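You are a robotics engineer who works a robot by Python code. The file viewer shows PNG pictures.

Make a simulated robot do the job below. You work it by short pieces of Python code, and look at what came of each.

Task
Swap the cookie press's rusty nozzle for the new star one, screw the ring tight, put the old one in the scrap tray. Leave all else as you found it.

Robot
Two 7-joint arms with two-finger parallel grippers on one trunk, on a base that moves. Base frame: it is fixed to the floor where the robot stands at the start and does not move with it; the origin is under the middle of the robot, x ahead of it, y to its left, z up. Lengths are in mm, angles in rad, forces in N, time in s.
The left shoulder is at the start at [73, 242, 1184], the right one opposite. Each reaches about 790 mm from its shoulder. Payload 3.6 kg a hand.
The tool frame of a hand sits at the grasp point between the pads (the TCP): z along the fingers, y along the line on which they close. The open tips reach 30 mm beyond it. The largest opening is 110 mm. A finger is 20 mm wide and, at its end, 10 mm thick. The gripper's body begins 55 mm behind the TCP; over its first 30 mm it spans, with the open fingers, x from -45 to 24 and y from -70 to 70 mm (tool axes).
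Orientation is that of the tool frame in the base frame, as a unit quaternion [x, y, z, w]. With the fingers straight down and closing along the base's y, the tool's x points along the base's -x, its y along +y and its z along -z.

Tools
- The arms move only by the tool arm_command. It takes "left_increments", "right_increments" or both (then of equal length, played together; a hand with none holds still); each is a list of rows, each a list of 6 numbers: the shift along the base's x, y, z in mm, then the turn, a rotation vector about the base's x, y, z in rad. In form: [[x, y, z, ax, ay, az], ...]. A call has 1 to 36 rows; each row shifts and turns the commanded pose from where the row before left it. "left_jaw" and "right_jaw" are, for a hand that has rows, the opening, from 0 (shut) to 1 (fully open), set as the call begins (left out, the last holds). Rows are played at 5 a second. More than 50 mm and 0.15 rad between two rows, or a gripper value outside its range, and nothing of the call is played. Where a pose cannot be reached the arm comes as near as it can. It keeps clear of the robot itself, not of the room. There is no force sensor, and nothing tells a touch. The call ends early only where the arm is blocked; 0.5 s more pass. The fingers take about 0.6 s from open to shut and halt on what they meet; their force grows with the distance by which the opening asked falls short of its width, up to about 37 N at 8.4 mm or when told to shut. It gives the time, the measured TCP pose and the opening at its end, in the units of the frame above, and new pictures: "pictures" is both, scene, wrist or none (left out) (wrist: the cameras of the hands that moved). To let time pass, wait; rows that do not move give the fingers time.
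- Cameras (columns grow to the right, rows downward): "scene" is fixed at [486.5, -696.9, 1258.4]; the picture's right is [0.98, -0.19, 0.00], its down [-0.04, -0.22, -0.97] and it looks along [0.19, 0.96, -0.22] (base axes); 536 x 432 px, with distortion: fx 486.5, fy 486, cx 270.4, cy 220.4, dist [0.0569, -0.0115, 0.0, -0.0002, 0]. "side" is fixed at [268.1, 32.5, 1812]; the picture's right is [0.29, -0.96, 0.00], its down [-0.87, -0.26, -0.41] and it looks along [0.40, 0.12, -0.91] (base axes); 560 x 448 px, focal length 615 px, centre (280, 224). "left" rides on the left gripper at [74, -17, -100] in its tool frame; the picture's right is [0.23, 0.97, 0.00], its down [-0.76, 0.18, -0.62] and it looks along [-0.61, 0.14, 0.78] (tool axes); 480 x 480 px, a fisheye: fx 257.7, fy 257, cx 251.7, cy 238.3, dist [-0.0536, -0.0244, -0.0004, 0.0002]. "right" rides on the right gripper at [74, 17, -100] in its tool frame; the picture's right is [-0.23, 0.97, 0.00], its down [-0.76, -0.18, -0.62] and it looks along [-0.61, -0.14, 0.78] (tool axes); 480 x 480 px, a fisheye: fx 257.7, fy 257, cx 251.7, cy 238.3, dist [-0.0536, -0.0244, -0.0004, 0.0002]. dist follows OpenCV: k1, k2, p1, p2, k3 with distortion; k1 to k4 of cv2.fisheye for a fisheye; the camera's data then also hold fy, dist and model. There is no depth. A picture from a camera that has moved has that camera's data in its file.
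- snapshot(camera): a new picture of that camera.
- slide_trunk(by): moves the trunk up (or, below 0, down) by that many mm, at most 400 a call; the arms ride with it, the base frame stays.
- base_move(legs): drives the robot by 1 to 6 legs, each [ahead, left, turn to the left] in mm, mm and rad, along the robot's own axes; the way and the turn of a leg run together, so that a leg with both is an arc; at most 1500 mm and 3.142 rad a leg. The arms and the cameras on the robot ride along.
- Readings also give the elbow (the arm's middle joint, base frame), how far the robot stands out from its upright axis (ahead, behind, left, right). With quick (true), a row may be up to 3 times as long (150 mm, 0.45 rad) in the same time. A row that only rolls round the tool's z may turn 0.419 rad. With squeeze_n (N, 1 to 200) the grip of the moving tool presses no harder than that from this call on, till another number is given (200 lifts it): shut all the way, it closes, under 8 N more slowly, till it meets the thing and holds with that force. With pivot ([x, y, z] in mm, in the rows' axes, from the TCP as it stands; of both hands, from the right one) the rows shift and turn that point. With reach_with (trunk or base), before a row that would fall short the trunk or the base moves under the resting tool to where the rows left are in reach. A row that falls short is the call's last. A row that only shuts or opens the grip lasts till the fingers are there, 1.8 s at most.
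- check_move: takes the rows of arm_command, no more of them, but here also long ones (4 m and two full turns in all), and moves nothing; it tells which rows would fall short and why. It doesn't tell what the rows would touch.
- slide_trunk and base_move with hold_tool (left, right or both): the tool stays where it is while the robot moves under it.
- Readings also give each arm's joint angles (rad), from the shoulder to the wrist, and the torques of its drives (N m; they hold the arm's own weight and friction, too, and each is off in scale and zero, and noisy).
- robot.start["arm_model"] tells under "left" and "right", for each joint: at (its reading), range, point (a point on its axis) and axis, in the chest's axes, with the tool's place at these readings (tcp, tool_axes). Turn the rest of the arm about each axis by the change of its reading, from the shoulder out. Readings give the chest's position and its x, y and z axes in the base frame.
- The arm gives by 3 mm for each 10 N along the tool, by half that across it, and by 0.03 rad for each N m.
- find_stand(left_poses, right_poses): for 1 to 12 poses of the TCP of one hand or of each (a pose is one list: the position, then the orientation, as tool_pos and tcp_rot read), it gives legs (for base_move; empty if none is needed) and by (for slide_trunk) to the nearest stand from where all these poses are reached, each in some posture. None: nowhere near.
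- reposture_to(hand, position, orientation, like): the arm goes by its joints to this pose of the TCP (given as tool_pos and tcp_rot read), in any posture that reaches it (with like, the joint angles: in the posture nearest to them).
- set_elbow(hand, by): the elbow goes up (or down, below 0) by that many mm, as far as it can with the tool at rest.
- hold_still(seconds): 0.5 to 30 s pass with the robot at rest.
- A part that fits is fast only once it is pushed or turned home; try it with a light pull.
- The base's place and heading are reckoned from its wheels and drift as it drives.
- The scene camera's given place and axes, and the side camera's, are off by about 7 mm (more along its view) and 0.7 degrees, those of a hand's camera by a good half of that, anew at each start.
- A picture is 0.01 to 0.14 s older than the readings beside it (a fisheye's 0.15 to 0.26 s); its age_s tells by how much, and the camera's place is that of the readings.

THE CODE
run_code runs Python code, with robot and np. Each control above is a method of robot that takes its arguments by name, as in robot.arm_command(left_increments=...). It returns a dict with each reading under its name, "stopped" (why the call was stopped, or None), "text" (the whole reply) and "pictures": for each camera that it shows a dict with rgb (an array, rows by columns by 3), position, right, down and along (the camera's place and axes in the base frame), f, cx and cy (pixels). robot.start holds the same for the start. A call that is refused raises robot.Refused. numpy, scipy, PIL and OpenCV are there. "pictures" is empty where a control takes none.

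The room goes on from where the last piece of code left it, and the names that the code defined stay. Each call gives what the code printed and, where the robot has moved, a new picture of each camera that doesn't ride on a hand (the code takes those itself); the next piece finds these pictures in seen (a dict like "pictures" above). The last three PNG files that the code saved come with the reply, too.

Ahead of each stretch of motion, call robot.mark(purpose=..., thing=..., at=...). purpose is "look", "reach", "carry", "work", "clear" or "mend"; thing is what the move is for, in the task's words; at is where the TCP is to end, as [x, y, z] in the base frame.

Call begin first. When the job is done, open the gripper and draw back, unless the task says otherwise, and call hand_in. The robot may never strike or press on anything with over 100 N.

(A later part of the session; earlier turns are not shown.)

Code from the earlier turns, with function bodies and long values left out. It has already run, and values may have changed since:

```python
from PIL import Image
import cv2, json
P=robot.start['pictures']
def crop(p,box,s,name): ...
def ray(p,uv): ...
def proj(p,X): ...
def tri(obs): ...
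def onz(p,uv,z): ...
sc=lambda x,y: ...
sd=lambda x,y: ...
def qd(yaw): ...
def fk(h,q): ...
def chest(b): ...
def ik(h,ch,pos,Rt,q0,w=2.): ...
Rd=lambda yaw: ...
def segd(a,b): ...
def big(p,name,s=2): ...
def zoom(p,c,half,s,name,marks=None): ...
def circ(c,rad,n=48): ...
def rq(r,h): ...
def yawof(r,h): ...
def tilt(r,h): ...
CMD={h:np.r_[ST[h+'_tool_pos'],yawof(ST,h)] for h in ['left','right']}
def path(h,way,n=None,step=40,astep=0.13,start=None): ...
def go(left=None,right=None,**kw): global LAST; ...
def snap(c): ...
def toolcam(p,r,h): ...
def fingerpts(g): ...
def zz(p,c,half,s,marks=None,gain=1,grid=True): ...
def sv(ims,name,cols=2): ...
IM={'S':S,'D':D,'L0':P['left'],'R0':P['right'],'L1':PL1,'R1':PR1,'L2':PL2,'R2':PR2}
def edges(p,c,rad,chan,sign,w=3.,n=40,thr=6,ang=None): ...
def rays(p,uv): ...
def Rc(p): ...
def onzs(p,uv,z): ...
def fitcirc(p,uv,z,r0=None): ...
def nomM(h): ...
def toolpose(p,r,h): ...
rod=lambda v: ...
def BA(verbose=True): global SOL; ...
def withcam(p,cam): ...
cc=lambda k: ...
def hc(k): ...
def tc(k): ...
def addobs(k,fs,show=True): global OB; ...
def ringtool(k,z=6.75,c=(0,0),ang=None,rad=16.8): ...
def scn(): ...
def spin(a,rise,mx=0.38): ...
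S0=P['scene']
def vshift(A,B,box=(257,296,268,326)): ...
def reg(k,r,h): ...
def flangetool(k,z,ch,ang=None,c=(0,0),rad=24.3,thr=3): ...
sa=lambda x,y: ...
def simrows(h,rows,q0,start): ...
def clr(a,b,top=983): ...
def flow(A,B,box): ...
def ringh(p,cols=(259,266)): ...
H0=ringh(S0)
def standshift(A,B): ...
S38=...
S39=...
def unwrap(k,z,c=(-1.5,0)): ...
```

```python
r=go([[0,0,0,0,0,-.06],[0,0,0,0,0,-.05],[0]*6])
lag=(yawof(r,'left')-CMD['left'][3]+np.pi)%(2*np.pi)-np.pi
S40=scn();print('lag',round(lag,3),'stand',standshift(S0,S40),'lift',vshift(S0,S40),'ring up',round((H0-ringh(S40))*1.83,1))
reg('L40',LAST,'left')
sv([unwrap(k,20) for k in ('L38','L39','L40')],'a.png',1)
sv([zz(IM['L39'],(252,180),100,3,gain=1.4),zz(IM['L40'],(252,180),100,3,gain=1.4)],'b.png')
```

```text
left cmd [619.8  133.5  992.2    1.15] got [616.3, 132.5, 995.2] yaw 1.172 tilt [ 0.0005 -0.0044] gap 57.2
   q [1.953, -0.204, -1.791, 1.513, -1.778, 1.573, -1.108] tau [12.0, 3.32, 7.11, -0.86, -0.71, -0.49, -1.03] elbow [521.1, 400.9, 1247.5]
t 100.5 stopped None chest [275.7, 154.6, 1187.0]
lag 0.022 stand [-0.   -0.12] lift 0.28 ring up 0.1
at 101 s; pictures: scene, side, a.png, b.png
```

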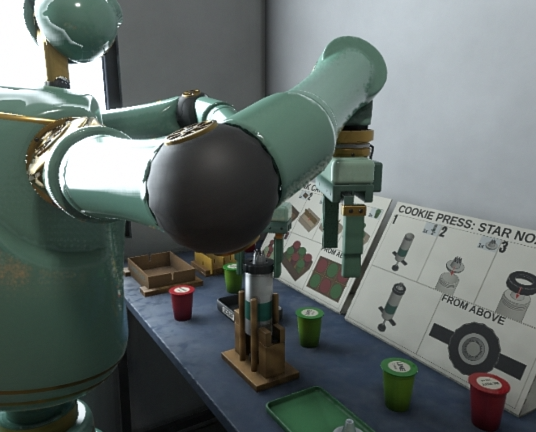

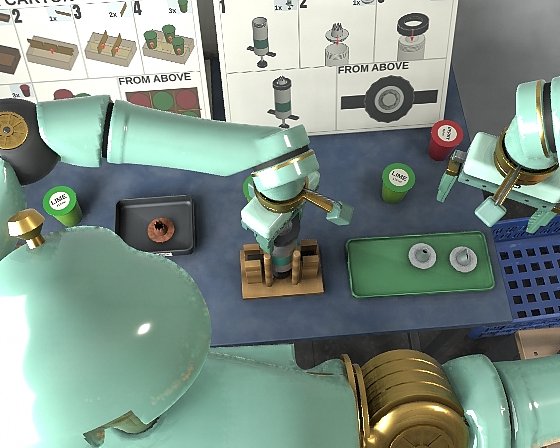

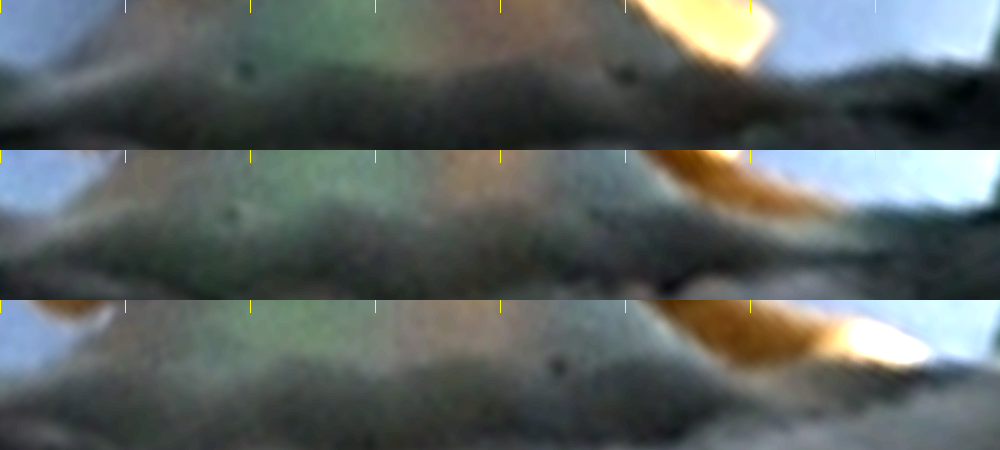

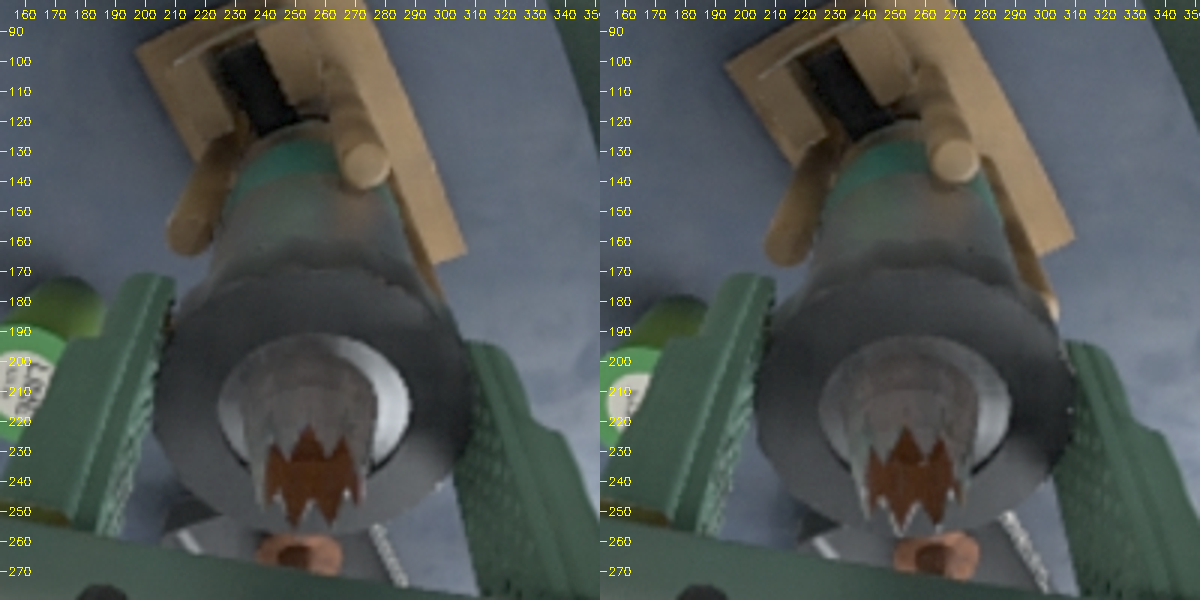

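```python
x=CMD['left'].copy()
lr=[[0]*6,[0,0,4,0,0,0]]+path('left',[x+[0,0,70,0],[590,220,1125,1.0],[490,400,1160,0.6]],start=x+[0,0,4,0],step=38)
t1=robot.check_move(left_increments=lr)['text'];print(t1);print((x[:3]+np.cumsum(np.array(lr)[:,:3],0)).round())
if 'short' not in t1:
    robot.mark(purpose="clear",thing="cookie press ring",at=[490,400,1160])
    r41=go(lr,left_jaw=1.0)
    S41=scn();D41=snap('side')
    print('stand',standshift(S0,S41),'lift',vshift(S0,S41),'ring up',round((H0-ringh(S41))*1.83,1))
    sv([zz(S0,(260,315),80,4),zz(S41,(260,315),80,4)],'a.png')
    a=np.vstack([P['side']['rgb'][110:330],D41['rgb'][110:330]]);Image.fromarray(a).resize((1400,1100),Image.BICUBIC).save('b.png')
    sv([zz(S0,(260,265),25,10),zz(S41,(260,265),25,10),zz(P['side'],(281,228),25,10),zz(D41,(281,228),25,10)],'c.png')
```

```text
every row is in reach
[[ 620.  134.  992.]
 [ 620.  134.  996.]
 [ 620.  134. 1019.]
 [ 620.  134. 1051.]
 [ 618.  140. 1079.]
 [ 608.  169. 1102.]
 [ 596.  206. 1120.]
 [ 583.  237. 1131.]
 [ 569.  267. 1140.]
 [ 553.  298. 1147.]
 [ 535.  329. 1154.]
 [ 516.  361. 1158.]
 [ 499.  387. 1160.]
 [ 490.  400. 1160.]]
left cmd [ 490.   400.  1160.     0.6] got [489.1, 400.2, 1161.2] yaw 0.605 tilt [ 0.0031 -0.0032] gap 109.5
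   q [2.381, 0.789, -1.676, 2.218, -1.604, 1.93, -2.089] tau [9.06, -3.55, 5.97, -2.34, -0.02, 0.09, -0.04] elbow [330.1, 642.9, 1329.8]
t 104.2 stopped None chest [276.5, 154.9, 1187.5]
stand [ 0.01 -0.12] lift -0.0 ring up -0.1
at 104 s; pictures: scene, side, a.png, b.png, c.png
```

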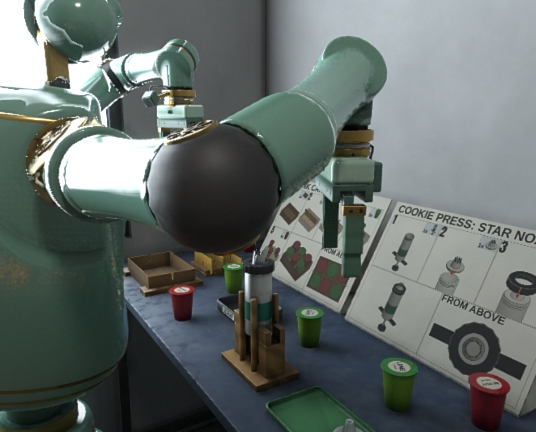

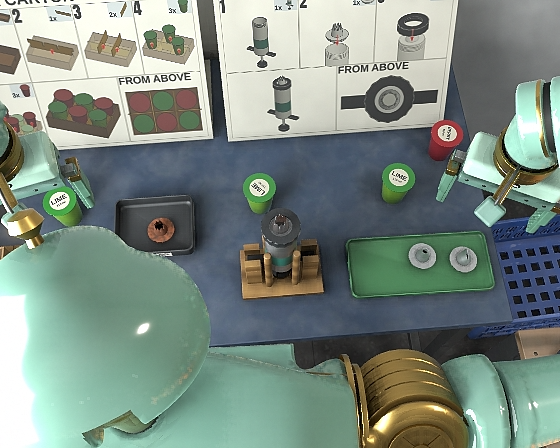

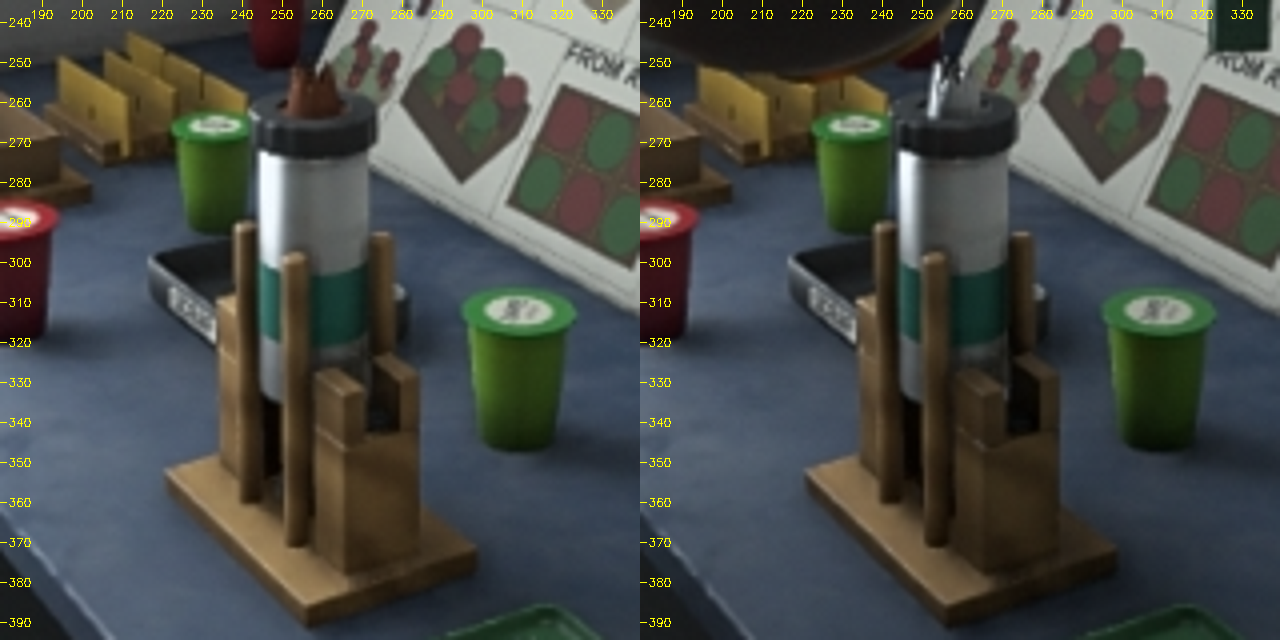

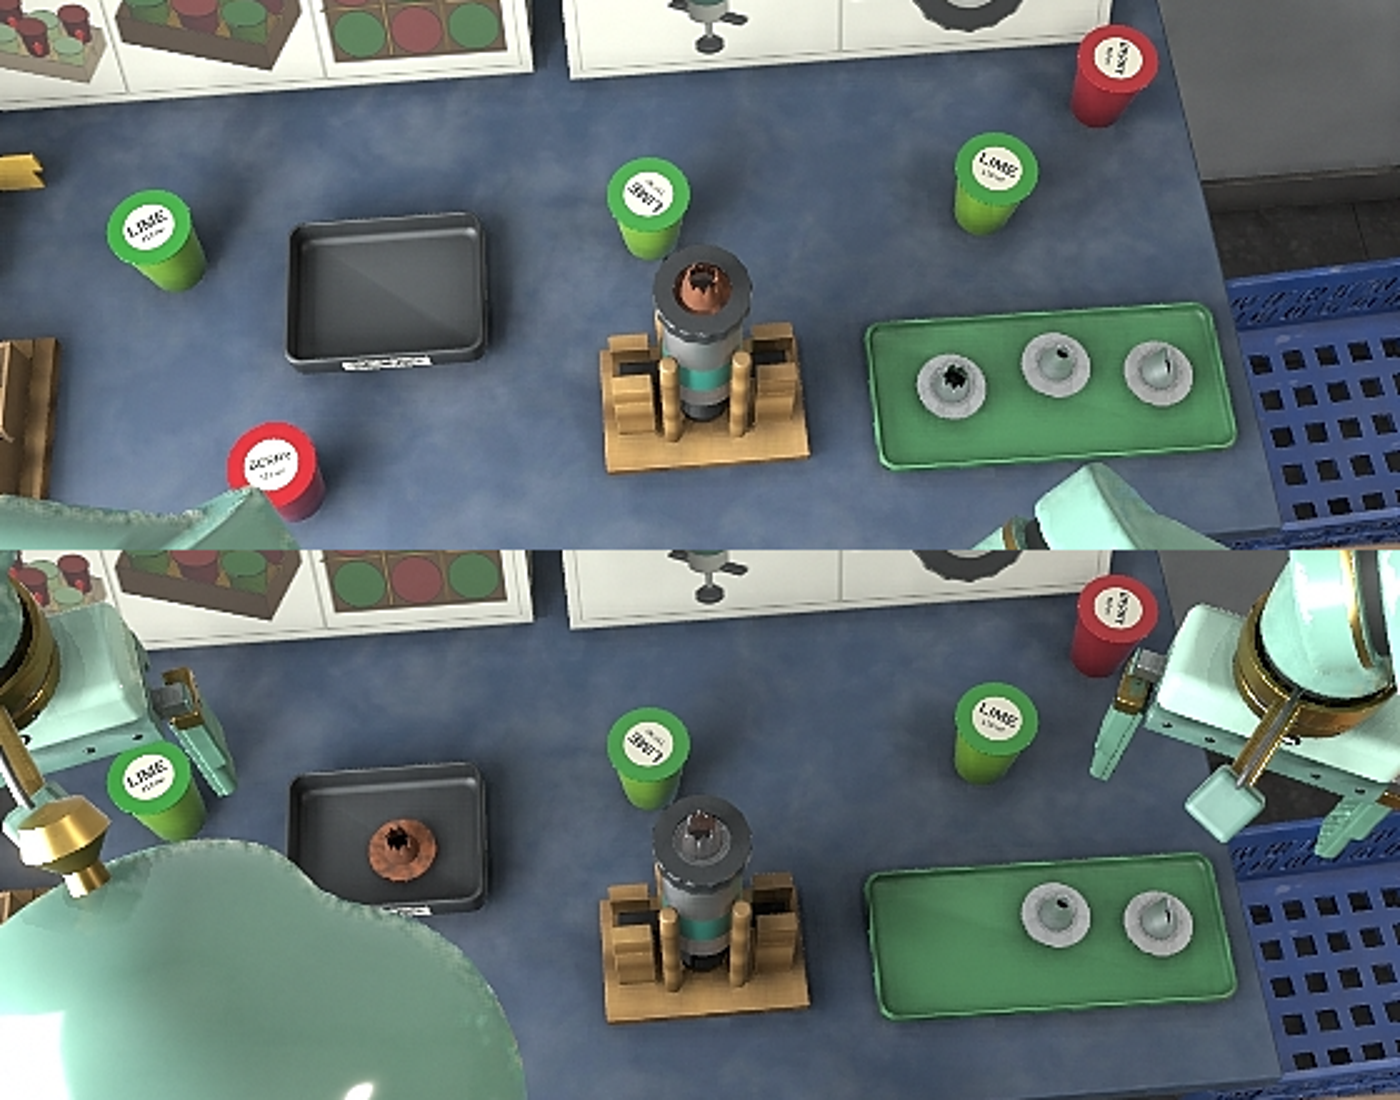

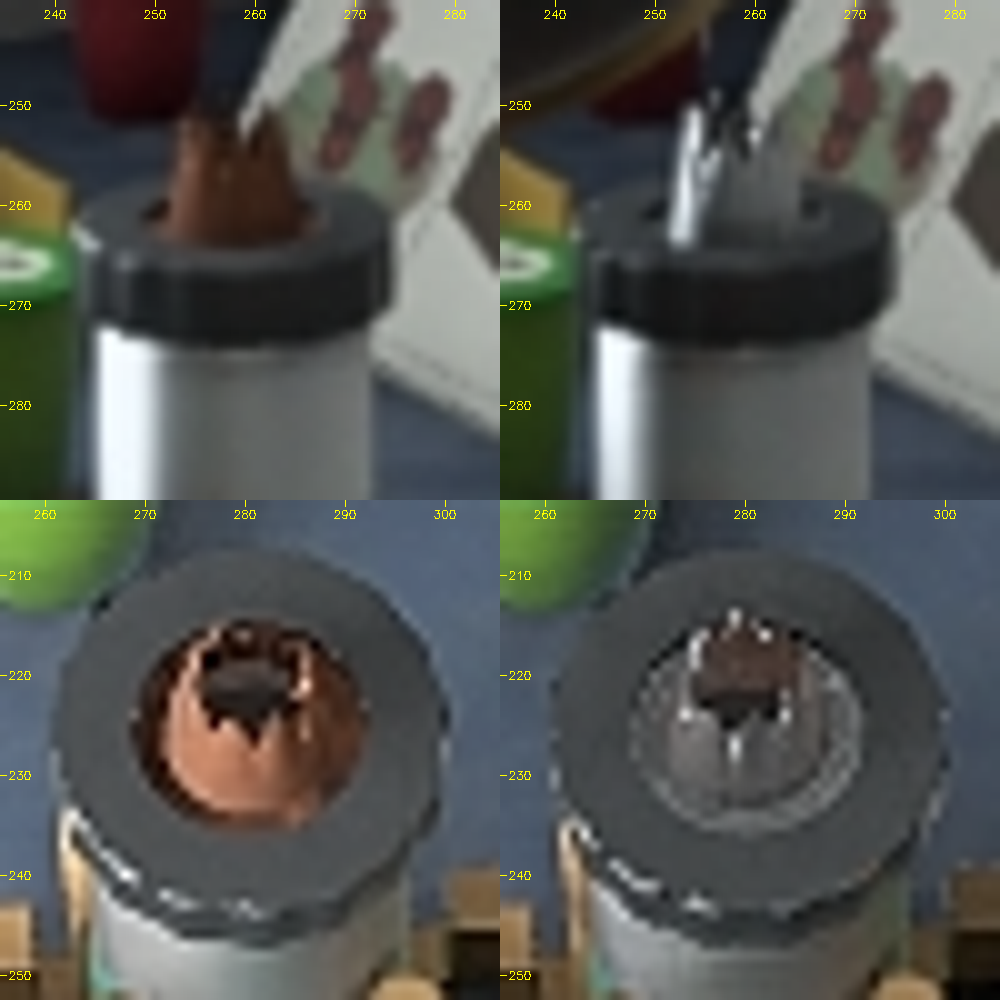

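Request:
hand_in()

```text
Handed in.
```

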